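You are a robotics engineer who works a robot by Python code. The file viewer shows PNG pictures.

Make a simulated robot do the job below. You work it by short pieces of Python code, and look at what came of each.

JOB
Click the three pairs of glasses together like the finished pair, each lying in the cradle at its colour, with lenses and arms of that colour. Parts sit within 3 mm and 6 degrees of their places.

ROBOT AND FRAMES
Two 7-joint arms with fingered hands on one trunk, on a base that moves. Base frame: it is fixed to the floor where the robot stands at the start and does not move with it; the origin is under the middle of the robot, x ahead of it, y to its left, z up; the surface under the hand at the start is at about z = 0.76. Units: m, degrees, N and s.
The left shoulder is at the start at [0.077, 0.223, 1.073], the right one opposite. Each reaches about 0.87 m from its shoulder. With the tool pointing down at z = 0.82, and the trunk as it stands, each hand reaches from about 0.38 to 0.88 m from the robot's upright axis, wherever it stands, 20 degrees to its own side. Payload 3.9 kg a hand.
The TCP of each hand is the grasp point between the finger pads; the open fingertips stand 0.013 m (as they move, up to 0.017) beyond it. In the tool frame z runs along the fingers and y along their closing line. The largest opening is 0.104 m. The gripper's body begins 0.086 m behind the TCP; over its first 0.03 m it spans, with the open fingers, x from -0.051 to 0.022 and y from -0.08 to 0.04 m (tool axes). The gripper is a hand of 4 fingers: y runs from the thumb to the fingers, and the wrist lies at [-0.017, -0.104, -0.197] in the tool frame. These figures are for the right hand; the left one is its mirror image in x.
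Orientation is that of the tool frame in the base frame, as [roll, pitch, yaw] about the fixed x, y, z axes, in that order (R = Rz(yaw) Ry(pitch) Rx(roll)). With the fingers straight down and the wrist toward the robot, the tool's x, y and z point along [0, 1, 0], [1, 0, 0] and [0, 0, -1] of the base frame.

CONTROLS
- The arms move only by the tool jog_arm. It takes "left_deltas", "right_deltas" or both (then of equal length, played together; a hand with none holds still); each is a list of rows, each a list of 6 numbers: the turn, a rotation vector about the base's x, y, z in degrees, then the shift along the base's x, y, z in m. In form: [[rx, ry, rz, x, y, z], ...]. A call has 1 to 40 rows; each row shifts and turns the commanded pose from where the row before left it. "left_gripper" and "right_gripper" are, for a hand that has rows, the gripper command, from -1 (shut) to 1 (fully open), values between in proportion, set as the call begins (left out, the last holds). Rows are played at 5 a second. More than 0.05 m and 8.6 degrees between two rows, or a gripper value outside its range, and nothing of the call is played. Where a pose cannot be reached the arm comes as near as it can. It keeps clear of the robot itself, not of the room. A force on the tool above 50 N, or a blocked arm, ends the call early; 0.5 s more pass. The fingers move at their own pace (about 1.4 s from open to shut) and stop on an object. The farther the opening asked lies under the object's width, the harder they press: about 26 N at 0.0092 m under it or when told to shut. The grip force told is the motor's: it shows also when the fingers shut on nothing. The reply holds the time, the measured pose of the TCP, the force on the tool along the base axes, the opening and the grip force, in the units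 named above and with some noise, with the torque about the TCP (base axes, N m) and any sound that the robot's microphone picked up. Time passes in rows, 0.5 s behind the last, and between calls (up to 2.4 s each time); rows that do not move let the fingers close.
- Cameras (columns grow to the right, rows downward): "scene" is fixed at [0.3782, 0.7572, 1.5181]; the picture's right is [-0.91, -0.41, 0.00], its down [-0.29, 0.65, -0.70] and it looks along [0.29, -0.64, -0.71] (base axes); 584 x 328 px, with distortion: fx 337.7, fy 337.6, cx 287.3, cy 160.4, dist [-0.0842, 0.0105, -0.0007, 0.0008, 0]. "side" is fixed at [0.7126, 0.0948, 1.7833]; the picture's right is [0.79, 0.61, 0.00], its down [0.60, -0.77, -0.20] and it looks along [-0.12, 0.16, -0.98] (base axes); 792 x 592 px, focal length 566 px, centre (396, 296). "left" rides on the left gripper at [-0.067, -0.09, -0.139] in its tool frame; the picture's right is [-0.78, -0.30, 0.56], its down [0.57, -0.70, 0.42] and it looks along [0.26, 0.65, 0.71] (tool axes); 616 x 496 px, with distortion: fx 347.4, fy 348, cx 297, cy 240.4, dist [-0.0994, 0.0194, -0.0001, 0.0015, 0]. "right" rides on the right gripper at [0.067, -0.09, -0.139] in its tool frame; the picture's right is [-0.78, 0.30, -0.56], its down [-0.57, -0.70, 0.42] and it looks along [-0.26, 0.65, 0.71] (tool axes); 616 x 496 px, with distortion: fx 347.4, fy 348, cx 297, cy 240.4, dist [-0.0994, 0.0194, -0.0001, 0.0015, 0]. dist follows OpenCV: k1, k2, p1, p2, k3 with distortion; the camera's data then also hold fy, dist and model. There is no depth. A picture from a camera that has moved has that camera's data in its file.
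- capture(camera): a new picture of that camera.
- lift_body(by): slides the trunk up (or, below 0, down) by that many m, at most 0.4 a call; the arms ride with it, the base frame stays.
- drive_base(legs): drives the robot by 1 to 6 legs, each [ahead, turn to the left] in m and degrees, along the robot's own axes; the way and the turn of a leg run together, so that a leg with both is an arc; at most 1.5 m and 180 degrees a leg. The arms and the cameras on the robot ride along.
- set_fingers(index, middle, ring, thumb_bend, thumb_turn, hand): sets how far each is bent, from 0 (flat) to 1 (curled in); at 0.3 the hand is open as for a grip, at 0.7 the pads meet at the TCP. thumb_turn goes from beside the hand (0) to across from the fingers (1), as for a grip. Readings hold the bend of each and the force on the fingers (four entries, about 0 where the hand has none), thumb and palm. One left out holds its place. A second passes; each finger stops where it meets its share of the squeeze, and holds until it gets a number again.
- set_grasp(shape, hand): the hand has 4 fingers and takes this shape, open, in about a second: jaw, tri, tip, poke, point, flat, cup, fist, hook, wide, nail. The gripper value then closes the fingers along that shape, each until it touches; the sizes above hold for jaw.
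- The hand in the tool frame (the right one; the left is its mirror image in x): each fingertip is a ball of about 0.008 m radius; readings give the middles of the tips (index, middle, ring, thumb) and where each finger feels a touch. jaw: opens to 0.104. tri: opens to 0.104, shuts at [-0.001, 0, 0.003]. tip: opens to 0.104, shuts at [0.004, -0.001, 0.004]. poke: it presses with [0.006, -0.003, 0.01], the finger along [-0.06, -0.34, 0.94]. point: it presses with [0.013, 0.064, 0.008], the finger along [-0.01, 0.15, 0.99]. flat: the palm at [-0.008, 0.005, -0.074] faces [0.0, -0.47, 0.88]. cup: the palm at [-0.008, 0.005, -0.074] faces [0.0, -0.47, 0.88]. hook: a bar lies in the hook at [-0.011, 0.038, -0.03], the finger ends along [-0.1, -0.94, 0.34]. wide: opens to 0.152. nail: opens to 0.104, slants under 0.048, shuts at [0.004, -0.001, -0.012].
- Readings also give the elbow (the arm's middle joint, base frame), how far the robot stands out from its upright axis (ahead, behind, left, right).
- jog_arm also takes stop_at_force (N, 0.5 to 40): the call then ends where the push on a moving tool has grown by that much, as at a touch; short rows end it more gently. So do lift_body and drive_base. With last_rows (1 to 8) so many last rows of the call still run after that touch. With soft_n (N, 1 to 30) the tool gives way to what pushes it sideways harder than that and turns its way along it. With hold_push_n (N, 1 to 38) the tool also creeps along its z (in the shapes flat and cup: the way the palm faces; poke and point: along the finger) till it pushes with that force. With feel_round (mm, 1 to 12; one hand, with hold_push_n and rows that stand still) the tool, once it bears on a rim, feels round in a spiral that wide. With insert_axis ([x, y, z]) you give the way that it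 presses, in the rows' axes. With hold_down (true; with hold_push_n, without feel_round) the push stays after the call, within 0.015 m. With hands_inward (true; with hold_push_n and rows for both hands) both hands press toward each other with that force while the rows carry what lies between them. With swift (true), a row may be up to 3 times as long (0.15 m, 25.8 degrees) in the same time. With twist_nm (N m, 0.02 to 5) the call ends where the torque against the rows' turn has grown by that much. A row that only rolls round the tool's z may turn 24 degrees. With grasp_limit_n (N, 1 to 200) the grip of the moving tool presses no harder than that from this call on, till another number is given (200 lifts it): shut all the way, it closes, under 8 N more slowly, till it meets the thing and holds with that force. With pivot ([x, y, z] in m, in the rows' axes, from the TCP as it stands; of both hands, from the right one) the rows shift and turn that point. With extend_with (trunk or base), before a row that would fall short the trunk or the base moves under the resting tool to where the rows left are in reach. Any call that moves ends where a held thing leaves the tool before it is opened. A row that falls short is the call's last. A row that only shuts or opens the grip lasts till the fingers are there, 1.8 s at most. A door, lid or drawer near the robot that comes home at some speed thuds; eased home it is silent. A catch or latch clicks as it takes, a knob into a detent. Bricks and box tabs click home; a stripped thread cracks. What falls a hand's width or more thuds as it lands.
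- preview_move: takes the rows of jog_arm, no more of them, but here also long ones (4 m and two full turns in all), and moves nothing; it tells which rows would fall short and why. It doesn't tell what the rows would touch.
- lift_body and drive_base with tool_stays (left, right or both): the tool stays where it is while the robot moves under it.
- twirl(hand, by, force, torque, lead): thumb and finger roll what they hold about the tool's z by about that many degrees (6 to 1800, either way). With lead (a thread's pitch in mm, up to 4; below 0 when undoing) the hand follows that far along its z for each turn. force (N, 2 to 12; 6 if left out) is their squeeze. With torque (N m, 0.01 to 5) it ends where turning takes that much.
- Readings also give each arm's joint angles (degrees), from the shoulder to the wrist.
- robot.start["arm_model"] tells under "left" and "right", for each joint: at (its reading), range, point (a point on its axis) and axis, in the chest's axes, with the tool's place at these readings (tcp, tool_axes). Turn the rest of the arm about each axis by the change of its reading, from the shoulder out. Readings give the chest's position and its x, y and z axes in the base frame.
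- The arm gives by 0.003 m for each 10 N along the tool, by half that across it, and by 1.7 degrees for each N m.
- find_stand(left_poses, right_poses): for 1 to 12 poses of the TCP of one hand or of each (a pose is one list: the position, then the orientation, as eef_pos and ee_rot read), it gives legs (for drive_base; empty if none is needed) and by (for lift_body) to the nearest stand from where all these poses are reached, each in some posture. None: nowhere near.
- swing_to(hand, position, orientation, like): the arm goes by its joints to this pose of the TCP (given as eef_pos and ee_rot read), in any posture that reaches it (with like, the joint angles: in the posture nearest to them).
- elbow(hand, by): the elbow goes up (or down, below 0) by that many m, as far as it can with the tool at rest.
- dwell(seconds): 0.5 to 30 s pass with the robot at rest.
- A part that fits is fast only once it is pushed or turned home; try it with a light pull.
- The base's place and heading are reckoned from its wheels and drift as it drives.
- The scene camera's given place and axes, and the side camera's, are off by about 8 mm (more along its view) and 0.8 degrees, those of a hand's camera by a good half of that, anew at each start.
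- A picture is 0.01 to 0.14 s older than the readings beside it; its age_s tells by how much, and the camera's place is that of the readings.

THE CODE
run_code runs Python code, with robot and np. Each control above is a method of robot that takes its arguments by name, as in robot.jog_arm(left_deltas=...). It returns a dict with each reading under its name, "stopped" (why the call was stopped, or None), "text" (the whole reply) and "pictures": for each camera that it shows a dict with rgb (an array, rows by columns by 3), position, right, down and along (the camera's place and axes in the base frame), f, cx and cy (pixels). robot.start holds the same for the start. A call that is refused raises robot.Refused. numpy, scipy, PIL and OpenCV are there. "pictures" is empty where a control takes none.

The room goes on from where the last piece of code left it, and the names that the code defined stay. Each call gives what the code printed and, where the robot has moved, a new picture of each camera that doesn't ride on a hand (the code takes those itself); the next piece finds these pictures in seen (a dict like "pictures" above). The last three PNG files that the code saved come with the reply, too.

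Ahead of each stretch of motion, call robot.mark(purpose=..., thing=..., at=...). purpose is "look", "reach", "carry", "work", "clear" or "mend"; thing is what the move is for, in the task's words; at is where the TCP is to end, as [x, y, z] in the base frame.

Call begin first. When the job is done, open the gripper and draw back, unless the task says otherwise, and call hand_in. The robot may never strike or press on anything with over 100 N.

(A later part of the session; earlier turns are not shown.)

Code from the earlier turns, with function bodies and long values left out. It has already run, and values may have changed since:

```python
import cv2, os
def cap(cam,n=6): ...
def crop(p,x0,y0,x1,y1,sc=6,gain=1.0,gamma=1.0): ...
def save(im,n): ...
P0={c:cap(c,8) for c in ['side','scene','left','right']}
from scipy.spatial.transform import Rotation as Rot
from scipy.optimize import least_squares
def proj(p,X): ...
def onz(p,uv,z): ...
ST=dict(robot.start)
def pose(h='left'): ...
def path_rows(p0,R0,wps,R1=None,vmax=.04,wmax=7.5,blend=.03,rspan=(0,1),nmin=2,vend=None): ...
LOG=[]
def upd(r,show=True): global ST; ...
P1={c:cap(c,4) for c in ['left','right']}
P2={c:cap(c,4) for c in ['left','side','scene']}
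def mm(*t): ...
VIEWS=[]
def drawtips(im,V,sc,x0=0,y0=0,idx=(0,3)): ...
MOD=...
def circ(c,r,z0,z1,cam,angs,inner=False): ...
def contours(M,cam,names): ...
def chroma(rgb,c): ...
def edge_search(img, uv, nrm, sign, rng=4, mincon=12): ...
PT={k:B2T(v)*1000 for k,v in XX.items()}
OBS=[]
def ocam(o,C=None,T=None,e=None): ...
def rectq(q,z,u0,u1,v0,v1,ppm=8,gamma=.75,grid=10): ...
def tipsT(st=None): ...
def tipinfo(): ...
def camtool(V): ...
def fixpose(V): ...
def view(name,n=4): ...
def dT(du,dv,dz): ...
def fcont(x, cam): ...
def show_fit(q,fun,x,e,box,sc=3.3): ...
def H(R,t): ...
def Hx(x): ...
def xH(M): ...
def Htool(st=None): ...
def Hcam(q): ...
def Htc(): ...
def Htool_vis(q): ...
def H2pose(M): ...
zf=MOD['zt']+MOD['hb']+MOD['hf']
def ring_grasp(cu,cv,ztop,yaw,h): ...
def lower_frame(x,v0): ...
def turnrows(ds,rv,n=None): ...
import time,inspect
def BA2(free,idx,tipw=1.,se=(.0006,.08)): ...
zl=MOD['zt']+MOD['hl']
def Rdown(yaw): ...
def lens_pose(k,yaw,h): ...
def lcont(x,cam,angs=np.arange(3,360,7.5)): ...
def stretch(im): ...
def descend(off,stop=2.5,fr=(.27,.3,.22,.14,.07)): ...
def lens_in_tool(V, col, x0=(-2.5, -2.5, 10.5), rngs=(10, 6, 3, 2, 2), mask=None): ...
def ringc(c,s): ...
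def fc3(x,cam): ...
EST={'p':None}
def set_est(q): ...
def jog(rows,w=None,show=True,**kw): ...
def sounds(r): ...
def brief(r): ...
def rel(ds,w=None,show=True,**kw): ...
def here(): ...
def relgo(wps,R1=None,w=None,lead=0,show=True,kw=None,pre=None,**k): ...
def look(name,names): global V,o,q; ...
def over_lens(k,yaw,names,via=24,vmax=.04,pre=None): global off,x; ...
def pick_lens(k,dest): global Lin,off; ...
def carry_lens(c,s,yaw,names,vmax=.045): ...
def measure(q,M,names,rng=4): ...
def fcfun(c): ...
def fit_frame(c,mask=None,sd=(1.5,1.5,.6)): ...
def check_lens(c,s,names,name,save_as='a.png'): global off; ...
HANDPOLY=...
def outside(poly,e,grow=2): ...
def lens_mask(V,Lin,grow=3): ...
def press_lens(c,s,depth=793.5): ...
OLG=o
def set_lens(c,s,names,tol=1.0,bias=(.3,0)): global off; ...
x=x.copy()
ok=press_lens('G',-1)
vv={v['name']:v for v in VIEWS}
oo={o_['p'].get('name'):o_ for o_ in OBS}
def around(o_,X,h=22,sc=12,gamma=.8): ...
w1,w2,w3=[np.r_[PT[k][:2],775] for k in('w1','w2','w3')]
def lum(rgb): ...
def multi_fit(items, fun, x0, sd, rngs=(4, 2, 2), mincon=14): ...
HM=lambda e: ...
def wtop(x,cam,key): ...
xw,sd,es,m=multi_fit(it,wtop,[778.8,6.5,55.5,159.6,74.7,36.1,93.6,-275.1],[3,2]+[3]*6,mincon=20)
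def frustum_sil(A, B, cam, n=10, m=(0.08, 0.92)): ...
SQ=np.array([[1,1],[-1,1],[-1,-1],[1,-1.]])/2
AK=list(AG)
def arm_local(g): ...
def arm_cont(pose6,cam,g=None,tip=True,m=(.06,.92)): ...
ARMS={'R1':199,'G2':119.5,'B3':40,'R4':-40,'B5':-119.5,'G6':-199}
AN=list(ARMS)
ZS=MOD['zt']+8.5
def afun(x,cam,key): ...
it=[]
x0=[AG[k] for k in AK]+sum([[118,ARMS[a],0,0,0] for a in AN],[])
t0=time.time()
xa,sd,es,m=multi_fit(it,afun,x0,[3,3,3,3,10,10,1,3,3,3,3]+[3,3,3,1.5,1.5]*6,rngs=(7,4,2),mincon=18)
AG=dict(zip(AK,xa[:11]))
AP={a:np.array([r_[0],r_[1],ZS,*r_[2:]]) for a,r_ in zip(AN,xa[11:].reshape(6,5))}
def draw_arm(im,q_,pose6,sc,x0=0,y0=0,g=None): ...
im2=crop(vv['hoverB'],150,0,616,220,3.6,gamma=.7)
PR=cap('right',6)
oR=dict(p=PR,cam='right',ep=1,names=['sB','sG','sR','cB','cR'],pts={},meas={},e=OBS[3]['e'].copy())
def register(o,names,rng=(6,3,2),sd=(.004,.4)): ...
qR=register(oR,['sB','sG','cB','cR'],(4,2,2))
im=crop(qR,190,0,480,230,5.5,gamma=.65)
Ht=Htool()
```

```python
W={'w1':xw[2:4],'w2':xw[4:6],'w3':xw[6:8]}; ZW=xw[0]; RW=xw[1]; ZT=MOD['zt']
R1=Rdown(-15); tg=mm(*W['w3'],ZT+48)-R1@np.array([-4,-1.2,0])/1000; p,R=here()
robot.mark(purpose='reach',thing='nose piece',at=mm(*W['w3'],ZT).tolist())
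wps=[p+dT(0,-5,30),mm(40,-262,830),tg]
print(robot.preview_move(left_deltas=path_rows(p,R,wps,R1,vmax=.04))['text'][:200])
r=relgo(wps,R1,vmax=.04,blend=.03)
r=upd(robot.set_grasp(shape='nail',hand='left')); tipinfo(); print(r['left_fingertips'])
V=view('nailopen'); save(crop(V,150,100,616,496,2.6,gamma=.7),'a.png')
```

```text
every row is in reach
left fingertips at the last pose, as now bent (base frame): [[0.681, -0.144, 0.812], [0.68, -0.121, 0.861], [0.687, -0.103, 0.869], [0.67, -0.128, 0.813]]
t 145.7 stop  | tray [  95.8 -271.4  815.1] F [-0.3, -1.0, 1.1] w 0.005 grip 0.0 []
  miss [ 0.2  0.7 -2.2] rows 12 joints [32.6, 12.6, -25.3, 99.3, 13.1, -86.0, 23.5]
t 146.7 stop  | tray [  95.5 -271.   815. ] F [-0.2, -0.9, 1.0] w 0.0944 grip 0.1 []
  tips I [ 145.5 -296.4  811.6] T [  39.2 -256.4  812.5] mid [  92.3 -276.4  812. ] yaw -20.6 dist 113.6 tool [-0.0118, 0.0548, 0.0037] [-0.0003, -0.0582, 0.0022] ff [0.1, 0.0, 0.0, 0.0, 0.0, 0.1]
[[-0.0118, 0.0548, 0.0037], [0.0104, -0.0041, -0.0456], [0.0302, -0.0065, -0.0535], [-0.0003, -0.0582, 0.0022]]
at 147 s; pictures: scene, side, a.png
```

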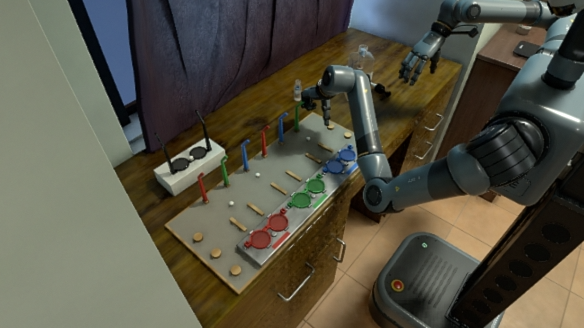

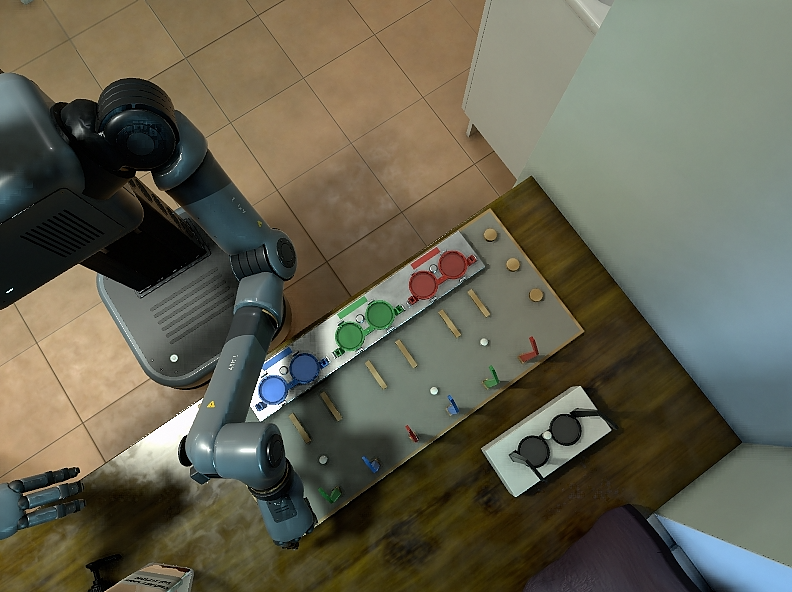

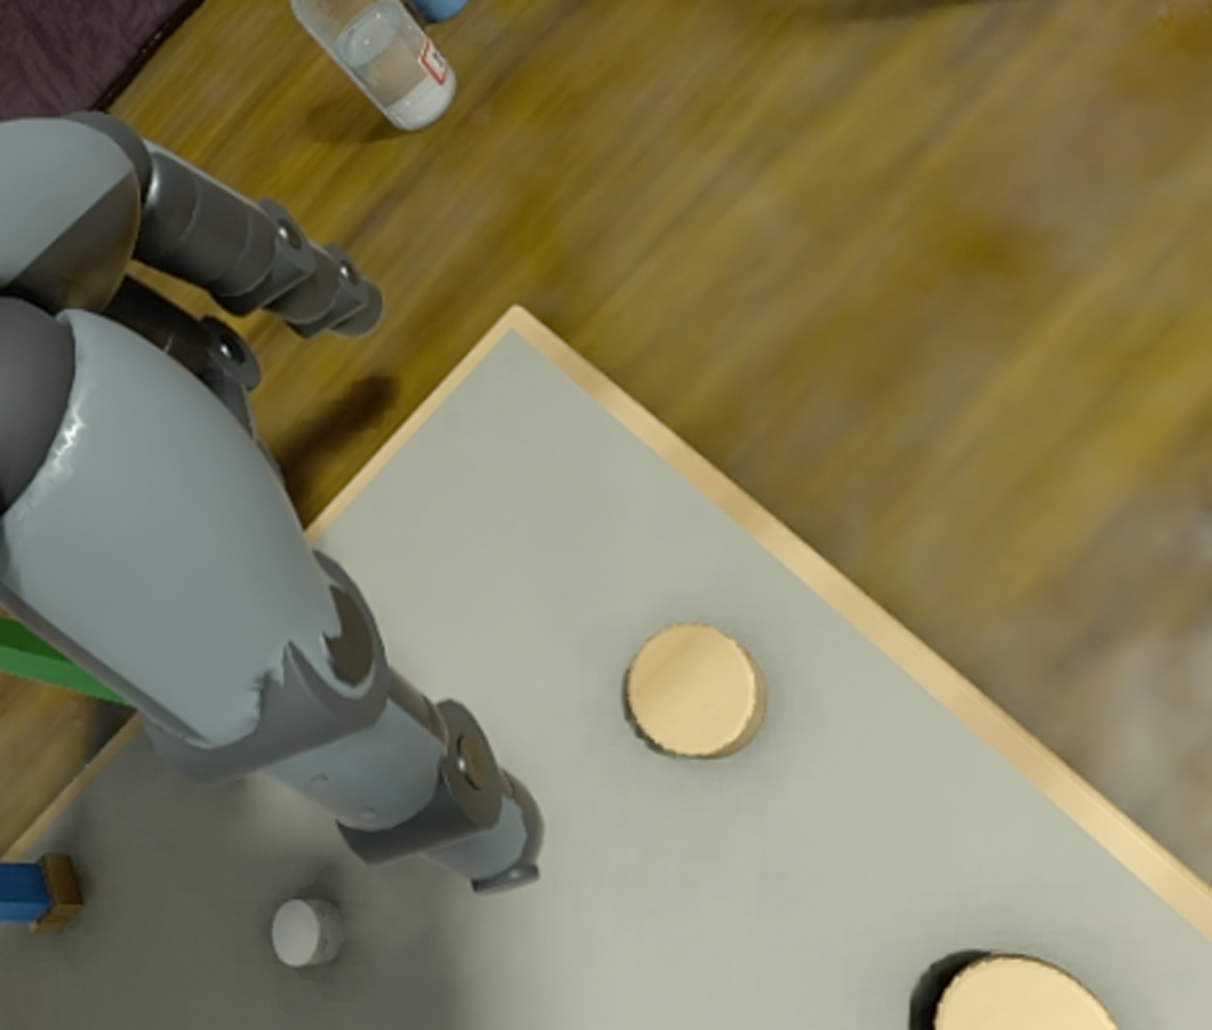

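```python
import inspect
Sd=cap('side',8); Sc=cap('scene',8); Lq=cap('left',6); Rq=cap('right',6)
print(pose(), EST)
save(crop(Sd,230,230,560,560,3,gamma=.8),'a.png')
save(crop(Lq,0,0,616,496,2,gamma=.8),'b.png')
save(crop(Rq,0,0,616,496,2,gamma=.8),'c.png')
print(len(LOG))
for r_ in LOG[-4:]:
    print(r_['text'] if isinstance(r_,dict) and 'text' in r_ else r_)
    print('---')
```

```text
(array([ 0.6779, -0.1331,  0.815 ]), array([[ 0.527 ,  0.8499,  0.0054],
       [ 0.8499, -0.527 , -0.0013],
       [ 0.0017,  0.0052, -1.    ]])) {'p': array([ 0.6776, -0.1342,  0.8173])}
84
time: 140.2
left_eef_pos: [0.5738, 0.1476, 0.8105]
left_ee_rot: [179.8, -0.4, 58.1]
left_wrist_force: [0.3, -0.6, 0.2]
left_ft_torque: [-0.02, -0.03, 0.01]
left_gripper_width: 0.0356
left_grip_force: 0.1
left_shape: tip
left_bend: [0.58, 0.93, 0.95, 0.56, 1.0]
left_finger forces: [0.0, 0.0, 0.1, 0.0, 0.1, 0.0]
left_fingertips: [[-0.0085, 0.0248, 0.0035], [0.0104, -0.0041, -0.0456], [0.0302, -0.0065, -0.0535], [0.0001, -0.0259, 0.0028]]
left_joint angles: [-7.1, 21.2, 7.5, 138.8, 30.2, -93.3, -1.6]
left_elbow: [0.2165, 0.2895, 0.8034]
right_eef_pos: [0.3786, -0.3214, 0.9326]
right_ee_rot: [179.7, 0.3, 147.5]
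right_wrist_force: [-0.4, -0.6, -0.2]
right_ft_torque: [0.02, 0.02, 0.0]
right_gripper_width: 0.1037
right_grip_force: 0.0
right_shape: jaw
right_bend: [0.3, 0.3, 0.3, 0.3, 0.98]
right_finger forces: [0.0, 0.1, 0.1, 0.1, 0.0, 0.0]
right_fingertips: [[0.0122, 0.0592, 0.003], [-0.0114, 0.0593, 0.0039], [-0.0344, 0.0595, -0.0003], [-0.0001, -0.0597, 0.0008]]
right_joint angles: [1.2, 97.9, 12.3, 137.8, 122.8, -59.6, -30.1]
right_elbow: [-0.0016, -0.5234, 1.1257]
left joints allow a turn about the tool's z of: [220.0, -90.0]
trunk travel left (down, up): [-0.528, 0.412]
robot x, y, heading: [0.0603, -0.0065, -17.7]
stands out: [0.494, 0.243, 0.398, 0.581]
chest position: [0.0568, -0.0102, 1.0749]
chest axes: [[0.9537, -0.3006, -0.0001], [0.3006, 0.9537, 0.0], [0.0001, -0.0001, 1.0]]
---
time: 142.8
left_eef_pos: [0.5785, 0.1488, 0.8047]
left_ee_rot: [179.9, -0.4, 58.0]
left_wrist_force: [2.4, 0.7, 2.9]
left_ft_torque: [-0.01, 0.0, 0.0]
left_gripper_width: 0.0056
left_grip_force: 0.0
left_shape: tip
left_bend: [0.69, 0.93, 0.95, 0.68, 1.0]
left_finger forces: [2.7, 0.1, 0.0, 0.0, 0.5, 0.0]
left_fingertips: [[-0.0083, 0.0086, 0.0036], [0.0104, -0.0041, -0.0456], [0.0302, -0.0065, -0.0535], [-0.0005, -0.0098, 0.0013]]
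left_touch: [[-0.0121, 0.0101, 0.0118], -, -, [-0.0043, -0.013, 0.0135]]
left_joint angles: [-7.0, 21.4, 7.7, 137.3, 30.5, -92.1, -2.3]
left_elbow: [0.2149, 0.2917, 0.8081]
right_eef_pos: [0.3784, -0.321, 0.9324]
right_ee_rot: [179.7, 0.3, 147.5]
right_wrist_force: [-0.3, -0.5, -0.3]
right_ft_torque: [-0.01, -0.02, 0.03]
right_gripper_width: 0.1037
right_grip_force: 0.0
right_shape: jaw
right_bend: [0.3, 0.3, 0.3, 0.3, 0.98]
right_finger forces: [0.0, 0.0, 0.1, 0.1, 0.0, 0.0]
right_fingertips: [[0.0122, 0.0592, 0.003], [-0.0114, 0.0593, 0.0039], [-0.0344, 0.0595, -0.0003], [-0.0001, -0.0597, 0.0008]]
right_joint angles: [1.2, 97.9, 12.3, 137.8, 122.8, -59.7, -30.1]
right_elbow: [-0.0002, -0.5229, 1.1204]
left joints allow a turn about the tool's z of: [220.0, -100.0]
trunk travel left (down, up): [-0.528, 0.412]
robot x, y, heading: [0.0604, -0.0066, -17.7]
stands out: [0.496, 0.243, 0.398, 0.581]
chest position: [0.0576, -0.0093, 1.0733]
chest axes: [[0.9536, -0.3011, 0.0005], [0.3011, 0.9536, 0.0004], [-0.0006, -0.0002, 1.0]]
heard: snap
stopped in row 10 (left hand): the force on the tool changed by as much as was asked; the commanded pose now lies on the row's line, as far along as the tool got
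---
time: 145.7
left_eef_pos: [0.678, -0.1336, 0.8151]
left_ee_rot: [179.8, -0.1, 58.2]
left_wrist_force: [-0.3, -1.0, 1.1]
left_ft_torque: [-0.01, -0.04, -0.04]
left_gripper_width: 0.005
left_grip_force: 0.0
left_shape: tip
left_bend: [0.69, 0.93, 0.95, 0.69, 1.0]
left_finger forces: [0.1, 0.1, 0.0, 0.0, 0.1, 0.0]
left_fingertips: [[-0.0083, 0.0086, 0.0036], [0.0104, -0.0041, -0.0456], [0.0302, -0.0065, -0.0535], [0.0005, -0.0113, 0.0026]]
left_joint angles: [32.6, 12.6, -25.3, 99.3, 13.1, -86.0, 23.5]
left_elbow: [0.3795, 0.1557, 0.8495]
right_eef_pos: [0.3793, -0.3206, 0.9321]
right_ee_rot: [179.7, 0.3, 147.5]
right_wrist_force: [0.6, -0.4, -0.7]
right_ft_torque: [0.0, 0.0, -0.01]
right_gripper_width: 0.1037
right_grip_force: 0.1
right_shape: jaw
right_bend: [0.3, 0.3, 0.3, 0.3, 0.98]
right_finger forces: [0.0, 0.1, 0.0, 0.0, 0.1, 0.1]
right_fingertips: [[0.0122, 0.0592, 0.003], [-0.0114, 0.0593, 0.0039], [-0.0344, 0.0595, -0.0003], [-0.0001, -0.0597, 0.0008]]
right_joint angles: [1.2, 97.9, 12.3, 137.8, 122.8, -59.7, -30.1]
right_elbow: [-0.0002, -0.5229, 1.1204]
left joints allow a turn about the tool's z of: [130.0, -80.0]
trunk travel left (down, up): [-0.528, 0.412]
robot x, y, heading: [0.0603, -0.0065, -17.7]
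stands out: [0.675, 0.243, 0.322, 0.581]
chest position: [0.0574, -0.008, 1.0742]
chest axes: [[0.9538, -0.3006, -0.0001], [0.3006, 0.9538, 0.0001], [0.0001, -0.0002, 1.0]]
---
time: 146.7
left_eef_pos: [0.6779, -0.1331, 0.815]
left_ee_rot: [179.7, -0.1, 58.2]
left_wrist_force: [-0.2, -0.9, 1.0]
left_ft_torque: [0.0, -0.05, 0.01]
left_gripper_width: 0.0944
left_grip_force: 0.1
left_shape: nail
left_bend: [0.33, 0.93, 0.95, 0.35, 0.98]
left_finger forces: [0.1, 0.0, 0.0, 0.0, 0.0, 0.1]
left_fingertips: [[-0.0118, 0.0548, 0.0037], [0.0104, -0.0041, -0.0456], [0.0302, -0.0065, -0.0535], [-0.0003, -0.0582, 0.0022]]
left_joint angles: [32.4, 12.6, -25.3, 99.5, 13.0, -85.9, 23.5]
left_elbow: [0.3795, 0.1557, 0.8495]
right_eef_pos: [0.3793, -0.3205, 0.9321]
right_ee_rot: [179.7, 0.3, 147.5]
right_wrist_force: [0.5, 0.0, 0.0]
right_ft_torque: [0.01, 0.0, -0.03]
right_gripper_width: 0.1037
right_grip_force: 0.0
right_shape: jaw
right_bend: [0.3, 0.3, 0.3, 0.3, 0.98]
right_finger forces: [0.1, 0.1, 0.0, 0.0, 0.1, 0.1]
right_fingertips: [[0.0122, 0.0592, 0.003], [-0.0114, 0.0593, 0.0039], [-0.0344, 0.0595, -0.0003], [-0.0001, -0.0597, 0.0008]]
right_joint angles: [1.2, 97.9, 12.3, 137.8, 122.8, -59.7, -30.1]
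right_elbow: [-0.0002, -0.5229, 1.1204]
trunk travel left (down, up): [-0.528, 0.412]
robot x, y, heading: [0.0603, -0.0065, -17.7]
stands out: [0.691, 0.243, 0.323, 0.581]
chest position: [0.0574, -0.008, 1.0742]
chest axes: [[0.9537, -0.3006, -0.0001], [0.3006, 0.9537, 0.0001], [0.0001, -0.0001, 1.0]]
---
at 153 s; pictures: a.png, b.png, c.png
```

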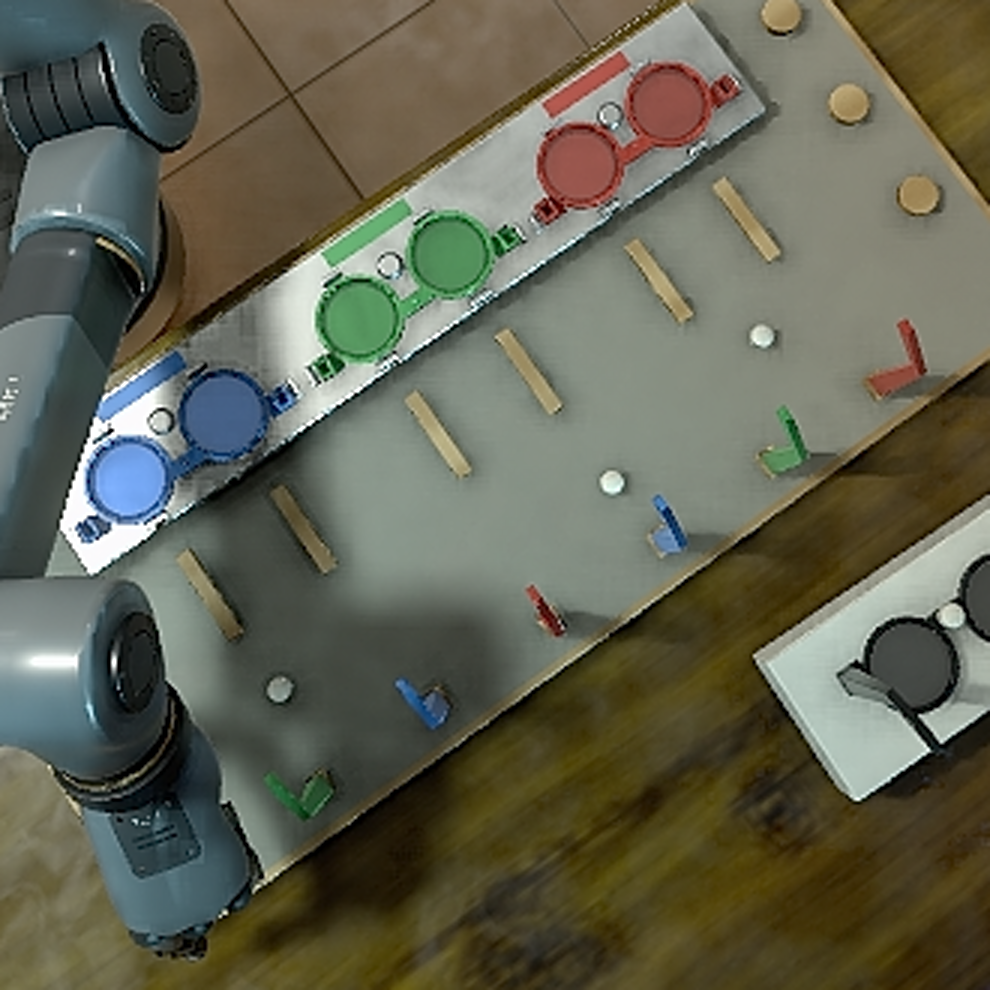

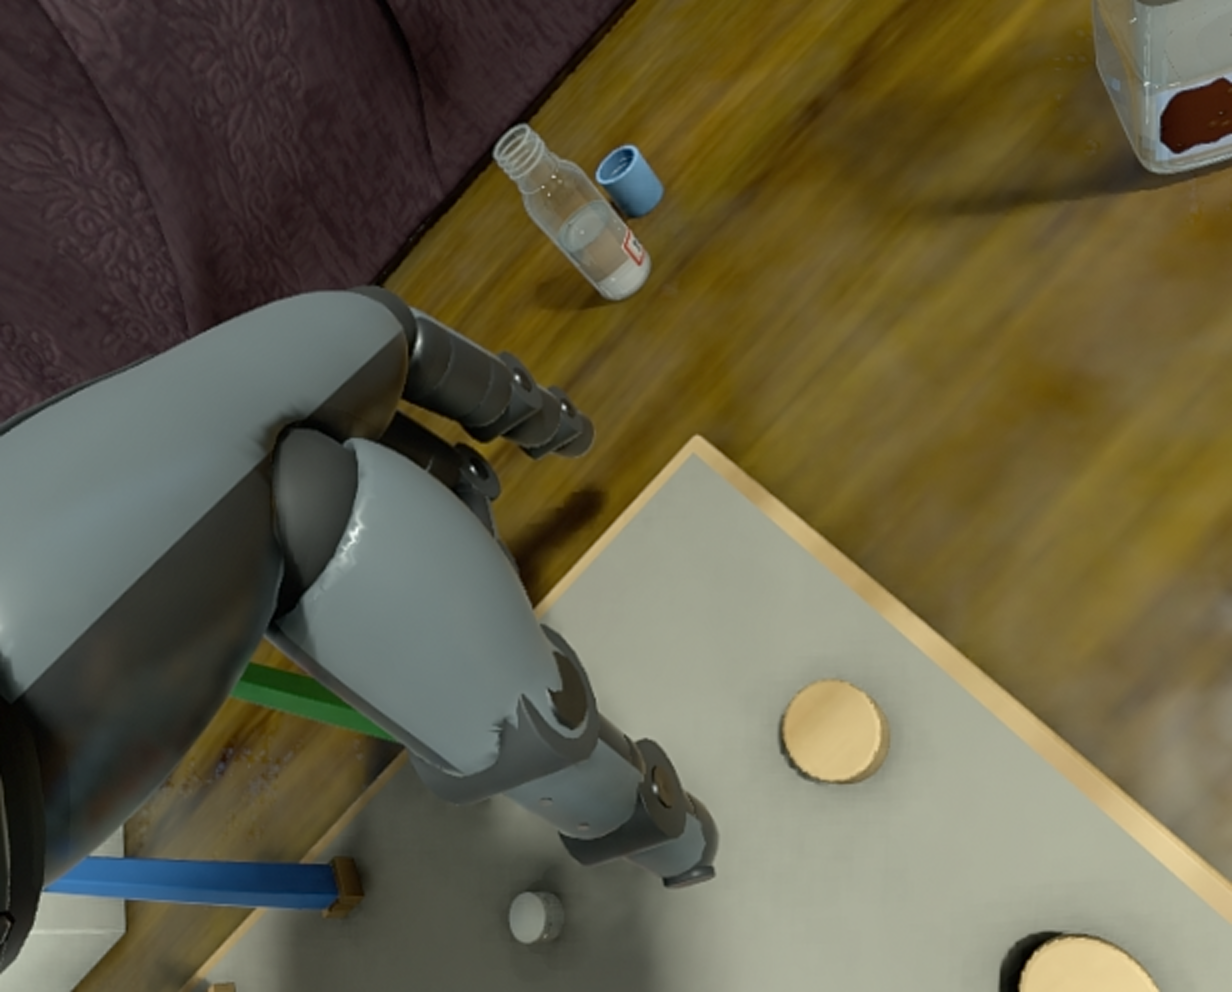

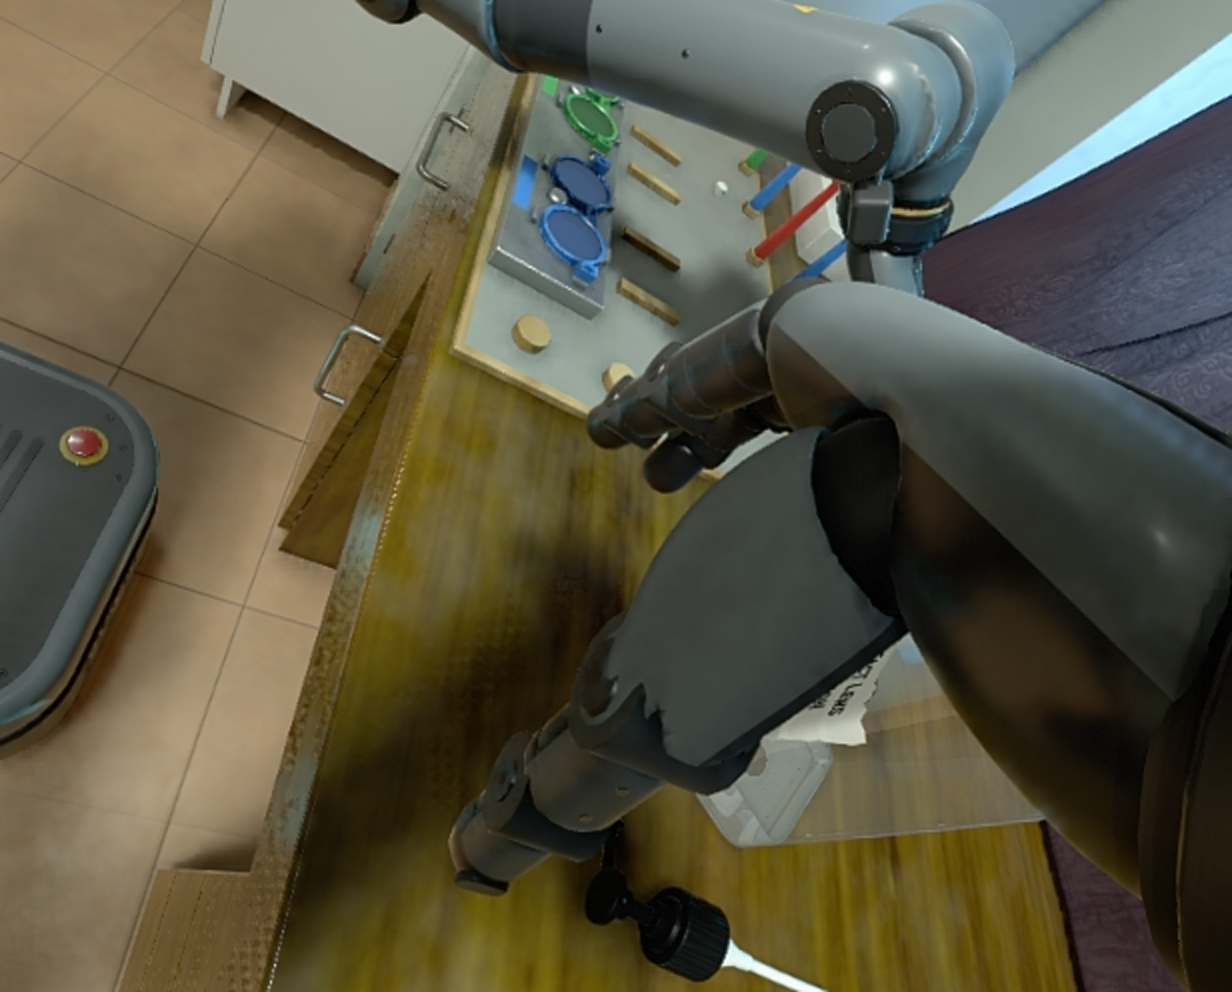

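```python
print(type(P0), P0.keys() if isinstance(P0,dict) else len(P0))
S0=P0['side'] if isinstance(P0,dict) else None
a=crop(S0,250,400,400,550,4,gamma=.8); b=crop(Sd,250,400,400,550,4,gamma=.8)
ims=[a]
for Pn in (P1,P2):
    try: ims.append(crop(Pn['side'],250,400,400,550,4,gamma=.8))
    except Exception as e: print(e)
ims.append(b)
save(np.hstack(ims[:2]+ims[-1:]),'a.png')
qs=ocam(OBS[0]); print(OBS[0]['cam'])
print(onz(qs,[(323.3,459.5),(292,506),(433.7,390.5),(484,341.7)],778.4))
print([ (v['name']) for v in VIEWS])
```

```text
<class 'dict'> dict_keys(['side', 'scene', 'left', 'right'])
'side'
side
[[  62.2444 -189.2826  778.4   ]
 [  95.4752 -274.7223  778.4   ]
 [  75.4524   35.4252  778.4   ]
 [  56.6686  160.0724  778.4   ]]
['afterdrive', 'hoverB', 'atB', 'gripB', 'liftB', 'overCB', 'inCB', 'overR', 'liftR', 'overCR', 'inCR', 'inCR2', 'overG', 'liftG', 'overG2', 'gripG2', 'liftG2', 'overCG', 'inCG', 'overLR', 'gripLR', 'gripLR2', 'liftLR', 'lensR1', 'lensR1b', 'lensR1c', 'lensR1d', 'pressR1', 'overLB', 'liftLB', 'lensB1', 'setB1', 'relB1', 'overRB', 'liftRB', 'lensB-1', 'setB-1', 'relB-1', 'overRR', 'liftRR', 'lensR-1', 'setR-1', 'setR-1', 'setR-1', 'setR-1', 'relR-1', 'overLG', 'liftLG', 'lensG1', 'setG1', 'relG1', 'overRG', 'liftRG', 'lensG-1', 'setG-1', 'setG-1', 'relG-1', 'nailopen']
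at 153 s; pictures: a.png
```

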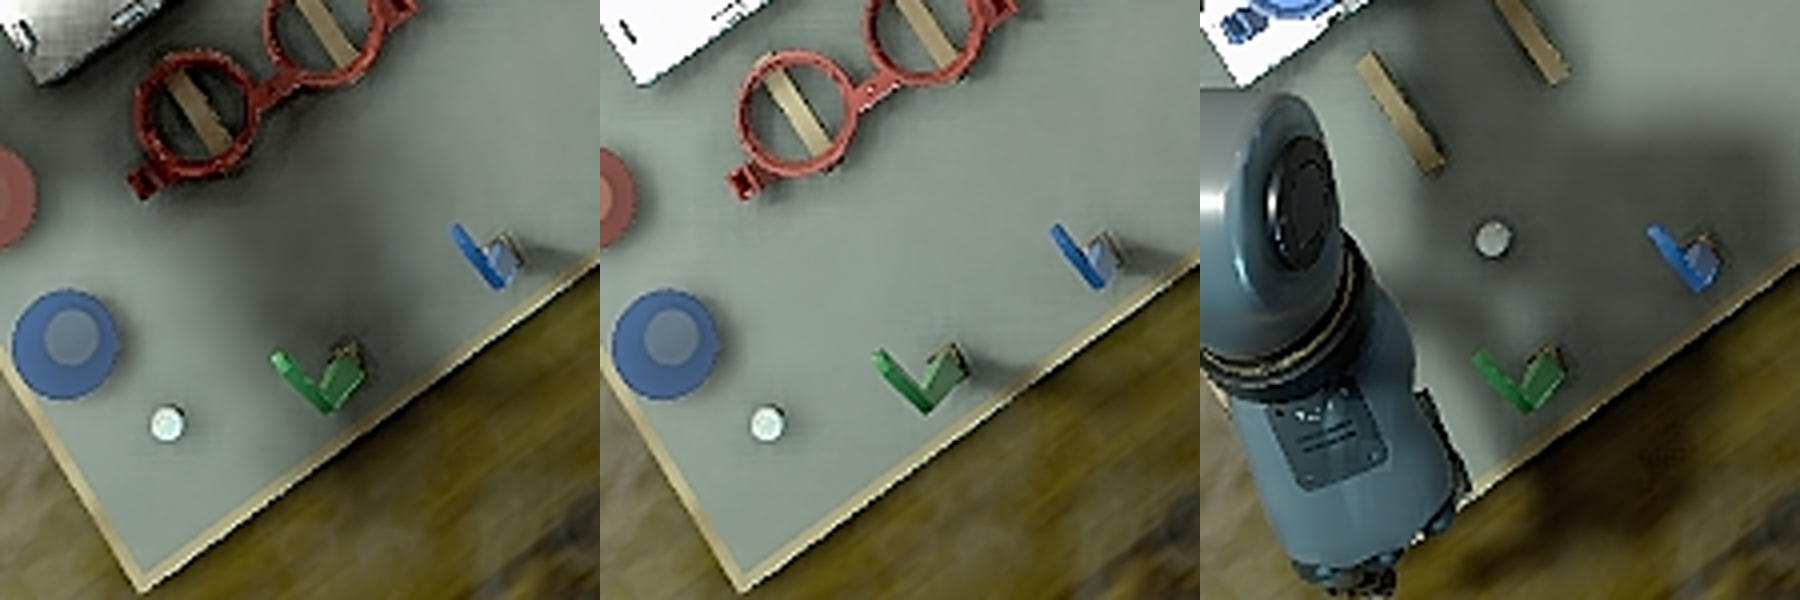

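```python
print('zf',zf,'zl',zl)
V=view('w3new'); o=dict(p=V,cam='left',ep=1,e=np.zeros(6)); q=ocam(o)
print('left cam', onz(q,[(264,458.5)],ZW))
def fit_nose(q,uv0,z=None,mask=None,sd=(.01,.01,3,3)):
    x,s_,es,m=multi_fit([(q,lum(q['rgb']),mask,0)],wtop,[RW,z or ZW,*uv0],sd,rngs=(4,2,2),mincon=8)
    return x,s_,es[0],m
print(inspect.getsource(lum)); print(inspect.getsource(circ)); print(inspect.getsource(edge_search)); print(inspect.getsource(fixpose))
x,s_,e,m=fit_nose(q,onz(q,[(264,458.5)],ZW)[0,:2]); print(x,s_,len(e),m)
save(show_fit(q,lambda x,c:wtop(x,c,0),x,e,np.array([230,430,300,490]),10),'a.png')
qs=dict(ocam(OBS[0])); qs['rgb']=Sd['rgb']
save(rectq(qs,778,-60,140,-260,-90,5),'b.png')
```

```text
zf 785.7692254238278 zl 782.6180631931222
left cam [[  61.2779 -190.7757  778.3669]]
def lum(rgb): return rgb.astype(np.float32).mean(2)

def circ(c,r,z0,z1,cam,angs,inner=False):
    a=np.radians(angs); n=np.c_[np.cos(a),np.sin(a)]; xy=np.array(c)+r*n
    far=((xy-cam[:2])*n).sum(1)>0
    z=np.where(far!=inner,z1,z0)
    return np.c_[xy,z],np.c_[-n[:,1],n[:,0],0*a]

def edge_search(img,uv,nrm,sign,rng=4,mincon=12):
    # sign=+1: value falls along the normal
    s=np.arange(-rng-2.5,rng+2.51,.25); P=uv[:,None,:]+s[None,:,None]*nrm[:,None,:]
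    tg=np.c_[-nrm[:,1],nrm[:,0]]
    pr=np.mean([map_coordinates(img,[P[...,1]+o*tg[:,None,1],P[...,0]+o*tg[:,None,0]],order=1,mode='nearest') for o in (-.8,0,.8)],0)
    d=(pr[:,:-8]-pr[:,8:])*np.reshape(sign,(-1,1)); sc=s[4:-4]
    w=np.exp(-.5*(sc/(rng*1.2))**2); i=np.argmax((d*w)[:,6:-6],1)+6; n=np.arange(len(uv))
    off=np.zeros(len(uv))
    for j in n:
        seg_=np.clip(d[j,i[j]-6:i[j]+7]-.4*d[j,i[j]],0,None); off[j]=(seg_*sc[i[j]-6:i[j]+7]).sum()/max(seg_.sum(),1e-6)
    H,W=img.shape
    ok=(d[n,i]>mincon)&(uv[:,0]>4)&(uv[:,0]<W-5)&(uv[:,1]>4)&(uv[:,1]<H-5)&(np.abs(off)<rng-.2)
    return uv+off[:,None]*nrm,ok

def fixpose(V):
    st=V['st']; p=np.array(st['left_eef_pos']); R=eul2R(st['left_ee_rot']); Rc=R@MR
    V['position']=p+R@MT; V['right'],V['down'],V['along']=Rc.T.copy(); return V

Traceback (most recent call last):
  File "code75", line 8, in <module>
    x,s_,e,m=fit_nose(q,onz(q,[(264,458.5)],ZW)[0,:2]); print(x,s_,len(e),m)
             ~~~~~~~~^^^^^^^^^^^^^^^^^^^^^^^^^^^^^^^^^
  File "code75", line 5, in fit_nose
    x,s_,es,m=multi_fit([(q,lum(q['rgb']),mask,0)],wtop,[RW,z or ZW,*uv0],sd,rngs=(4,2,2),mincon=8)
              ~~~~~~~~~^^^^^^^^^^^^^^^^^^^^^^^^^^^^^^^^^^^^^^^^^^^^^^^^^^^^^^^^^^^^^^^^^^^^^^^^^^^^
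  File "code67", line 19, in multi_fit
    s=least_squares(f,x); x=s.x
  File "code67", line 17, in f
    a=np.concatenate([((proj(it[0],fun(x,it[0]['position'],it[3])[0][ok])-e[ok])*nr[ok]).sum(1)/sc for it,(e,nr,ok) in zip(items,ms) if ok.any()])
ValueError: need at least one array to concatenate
at 155 s; pictures: none, as the robot has not moved
```

```python
def fit_nose(q,uv0,z=None,mask=None,sd=(.01,.01,3,3)):
    x,s_,es,m=multi_fit([(q,lum(q['rgb']),mask,0)],wtop,[z or ZW,RW,*uv0],sd,rngs=(4,2,2),mincon=8)
    return x,s_,es[0],m
x,s_,e,m=fit_nose(q,onz(q,[(264,458.5)],ZW)[0,:2]); print(x,s_,len(e),m)
save(show_fit(q,lambda x,c:wtop(x,c,0),x,e,np.array([230,430,300,490]),10),'a.png')
qs=dict(ocam(OBS[0])); qs['rgb']=Sd['rgb']
save(rectq(qs,782,-60,140,-260,-90,5),'b.png')
```

```text
[ 778.367     6.3937   61.799  -190.2783] [0.01   0.0098 0.0716 0.079 ] 24 0.1271633420183063
at 155 s; pictures: a.png, b.png
```

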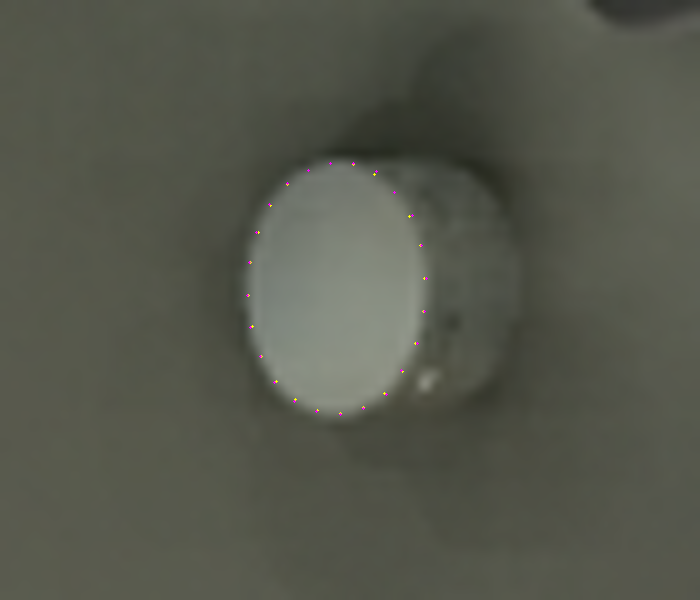

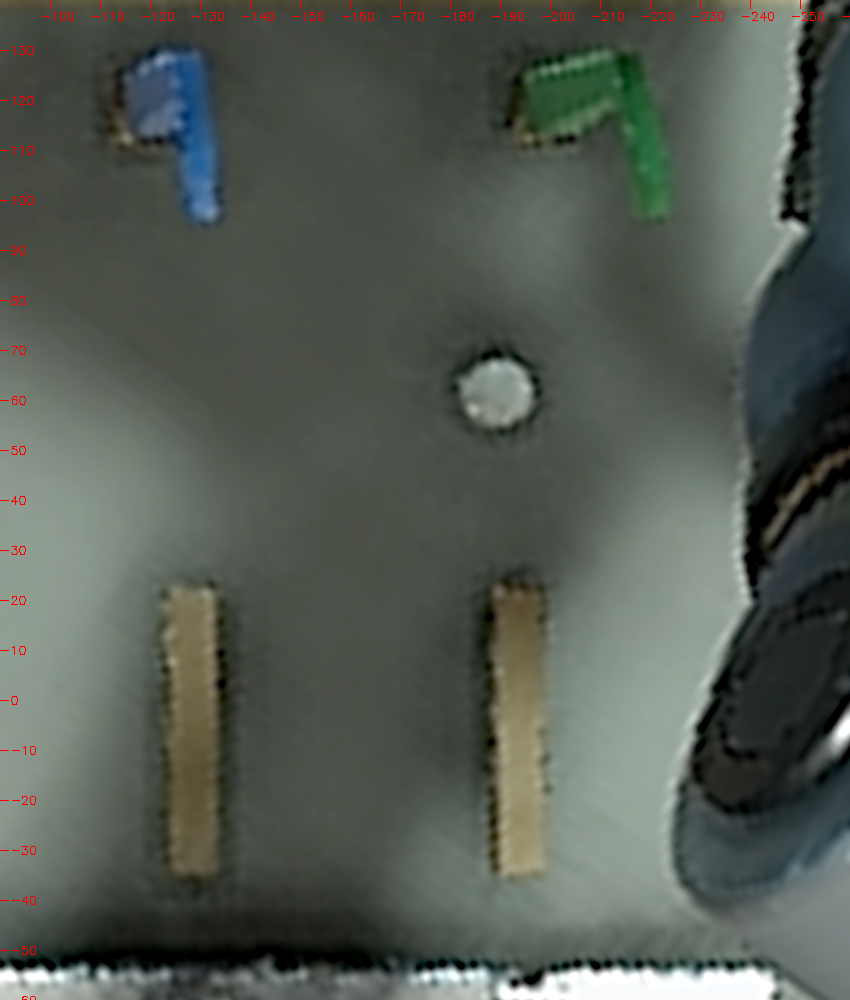

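```python
W['w3']=np.array([62,-190.])
EST['p']=pose()[0]+[0,0,.001]
tg=mm(57,-185.5,791)
robot.mark(purpose='reach',thing='nose piece',at=tg.tolist())
r=relgo([mm(42,-262,802),mm(42,-203,797),tg],w=.025,vmax=.018,blend=.025)
tipinfo()
V=view('overW3'); o=dict(p=V,cam='left',ep=1,e=np.zeros(6)); q=ocam(o)
im=crop(q,200,150,500,450,3.3,gamma=.7); drawtips(im,V,3.3,200,150)
save(im,'a.png')
Rq=cap('right',4); save(crop(Rq,250,0,550,250,4,gamma=.7),'b.png')
```

```text
t 157.6 stop  | tray [  55.7 -184.5  790.7] F [-0.2, -1.1, 0.4] w 0.0242 grip 0.2 []
  miss [-1.3  1.  -0.3] rows 10 joints [19.7, 19.6, -18.6, 111.4, 17.1, -85.1, 16.9]
  tips I [  71.8 -197.8  801.6] T [  34.5 -180.5  803.9] mid [  53.1 -189.1  802.7] yaw -24.9 dist 41.2 tool [-0.0087, 0.019, -0.0108] [-0.0015, -0.0215, -0.0133] ff [0.0, 0.0, 0.0, 0.1, 0.0, 0.0]
at 158 s; pictures: scene, side, a.png, b.png
```

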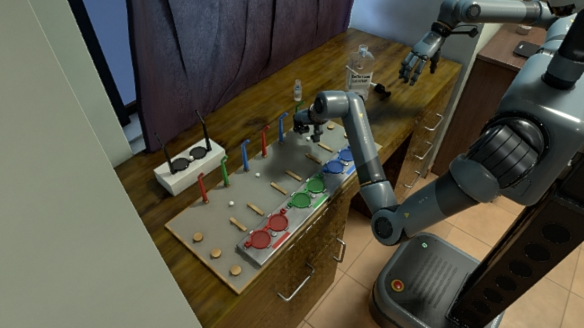

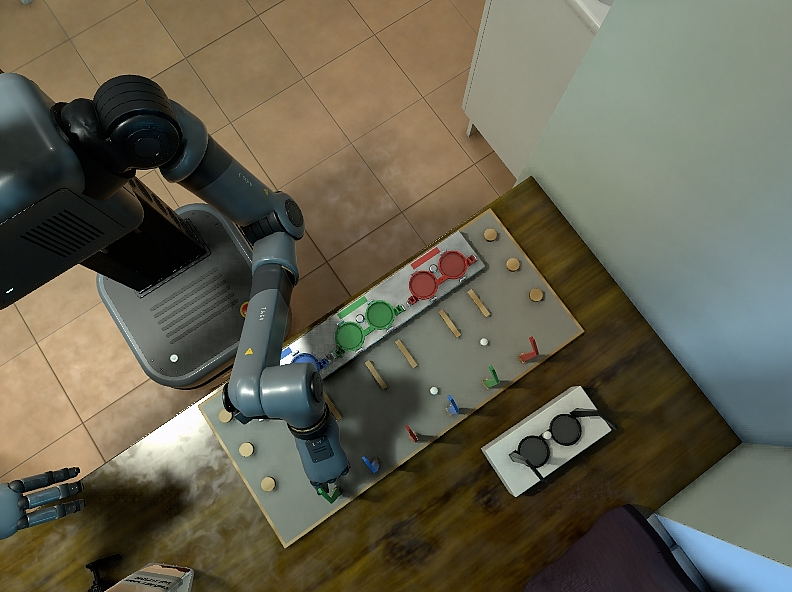

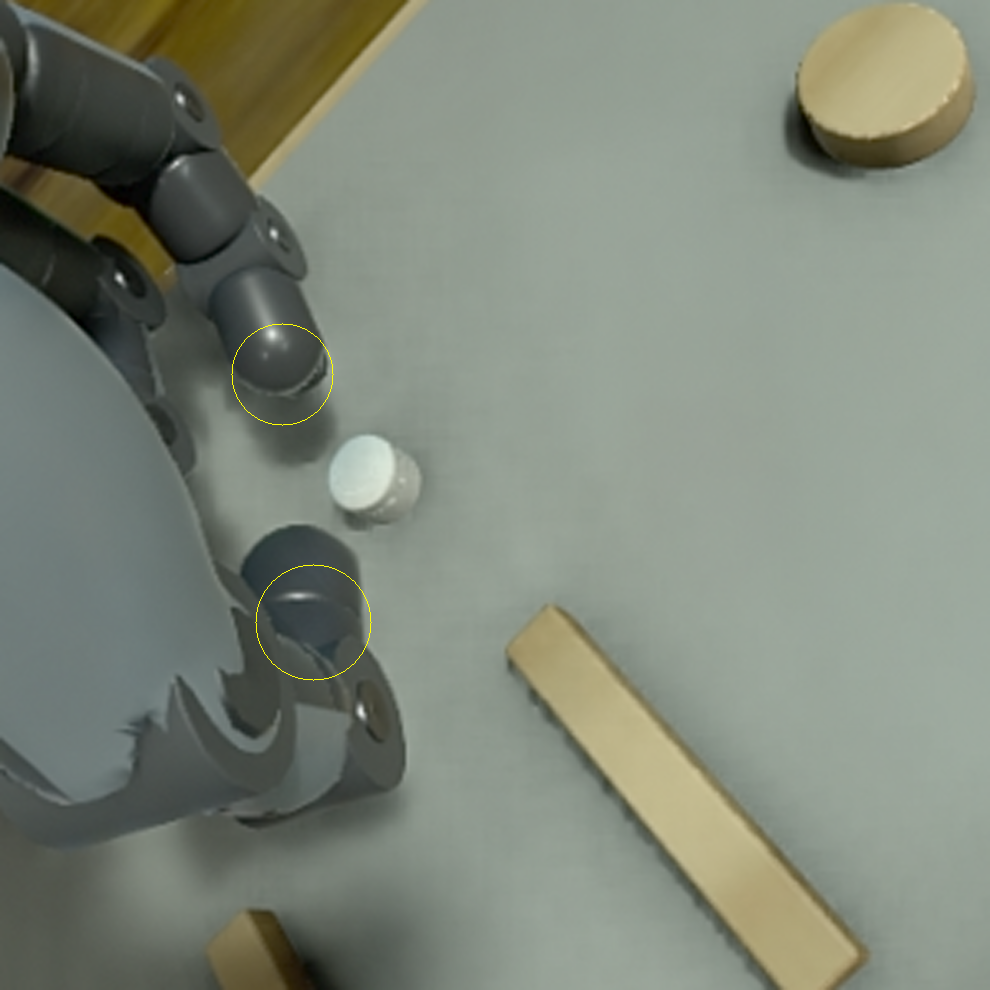

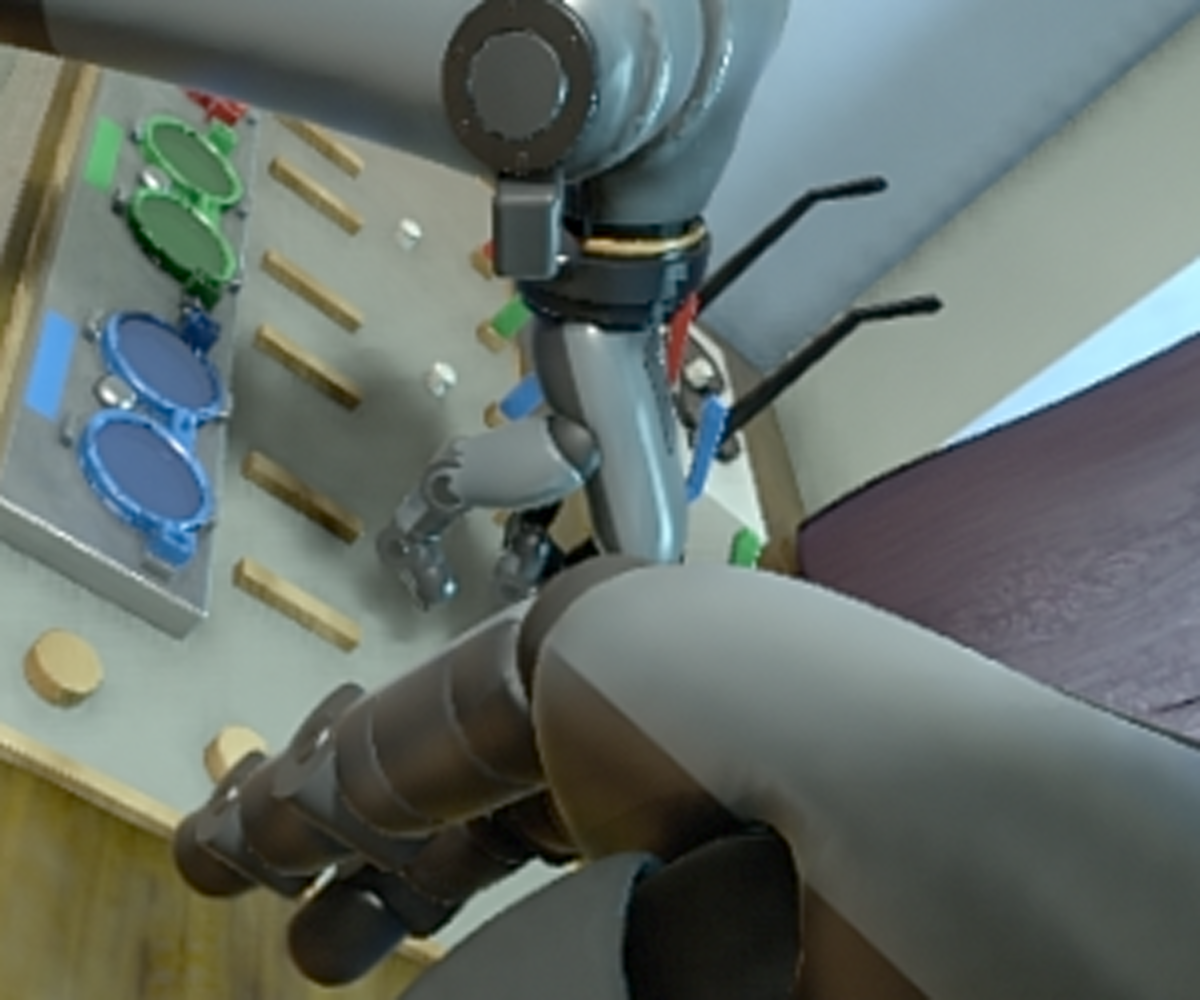

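```python
x,s_,e,m=fit_nose(q,W['w3']); print(x,s_,len(e),m)
I,T=tipsT()
im=crop(q,250,220,350,370,7,gamma=.7)
for X in (I,T):
    uv=(proj(q,X)[0]-[250,220]+.5)*7; cv2.circle(im,(int(uv[0]),int(uv[1])),int(7*347*8/np.linalg.norm(X-q['position'])),(255,255,0),1)
for a in e:
    a=(a-[250,220]+.5)*7; cv2.circle(im,(int(a[0]),int(a[1])),1,(255,0,255),-1)
save(im,'a.png')
print(Htool_vis(q)[:3,3], Htool()[:3,3])
```

```text
[ 778.3669    6.3911   60.5983 -190.3765] [0.01   0.0098 0.0767 0.0706] 24 0.09895579230615553
[  55.7257 -184.5146  790.7   ] [  55.7257 -184.5146  790.7   ]
at 158 s; pictures: a.png
```

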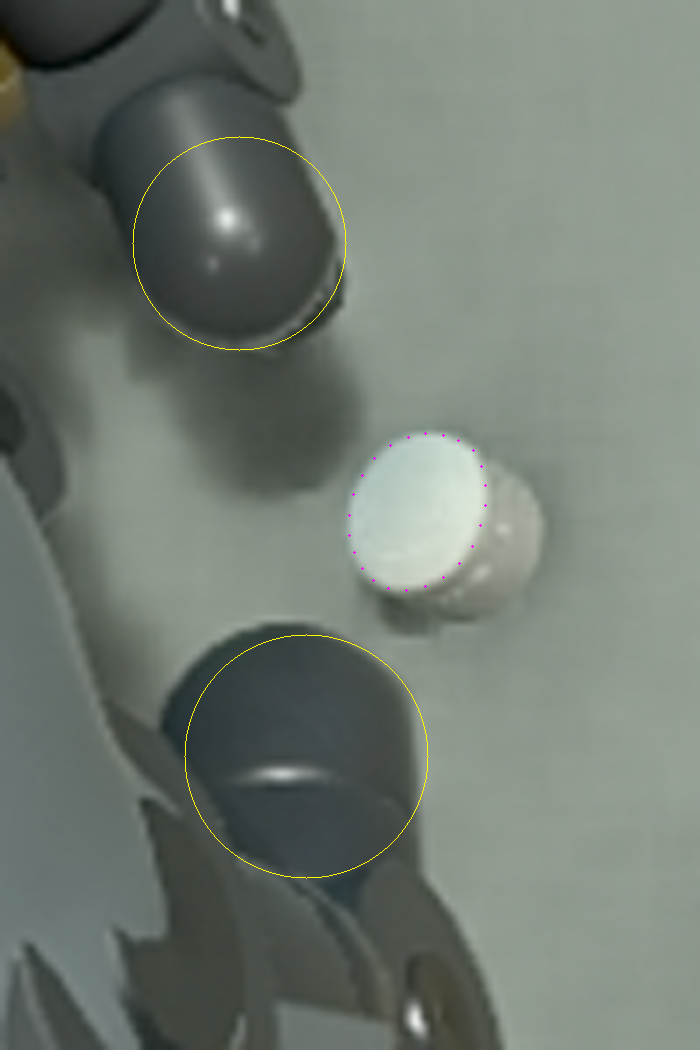

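```python
off=np.array([6.6,-1.8])
p_=pose()[0]+dT(*off,-23)
robot.mark(purpose='reach',thing='nose piece',at=p_.tolist())
r=rel([(off[0]*.6,off[1]*.6,-4),(off[0]*.4,off[1]*.4,-6),(0,0,-6),(0,0,-4),(0,0,-3),(0,0,-2),(0,0,-2),(0,0,-2)],stop_at_force=2.5)
tipinfo(); print(r.get('left_touch'))
V=view('atW3'); o=dict(p=V,cam='left',ep=1,e=np.zeros(6)); q=ocam(o)
save(crop(q,230,200,370,370,6,gamma=.7),'a.png')
```

```text
t 160.1 stop stopped in row 8 (left hand): the force on the tool changed by as much | tray [  61.9 -188.2  763.2] F [-0.3, -0.7, 0.8] w 0.0246 grip 0.0 []
  tips I [  77.8 -202.1  775.7] T [  40.6 -184.1  776.4] mid [  59.2 -193.1  776. ] yaw -25.8 dist 41.3 tool [-0.0094, 0.019, -0.0124] [-0.0015, -0.0215, -0.0133] ff [0.8, 0.1, 0.0, 0.0, 0.0, 0.0]
[[-0.0111, 0.0169, -0.0032], None, None, None]
at 160 s; pictures: scene, side, a.png
```

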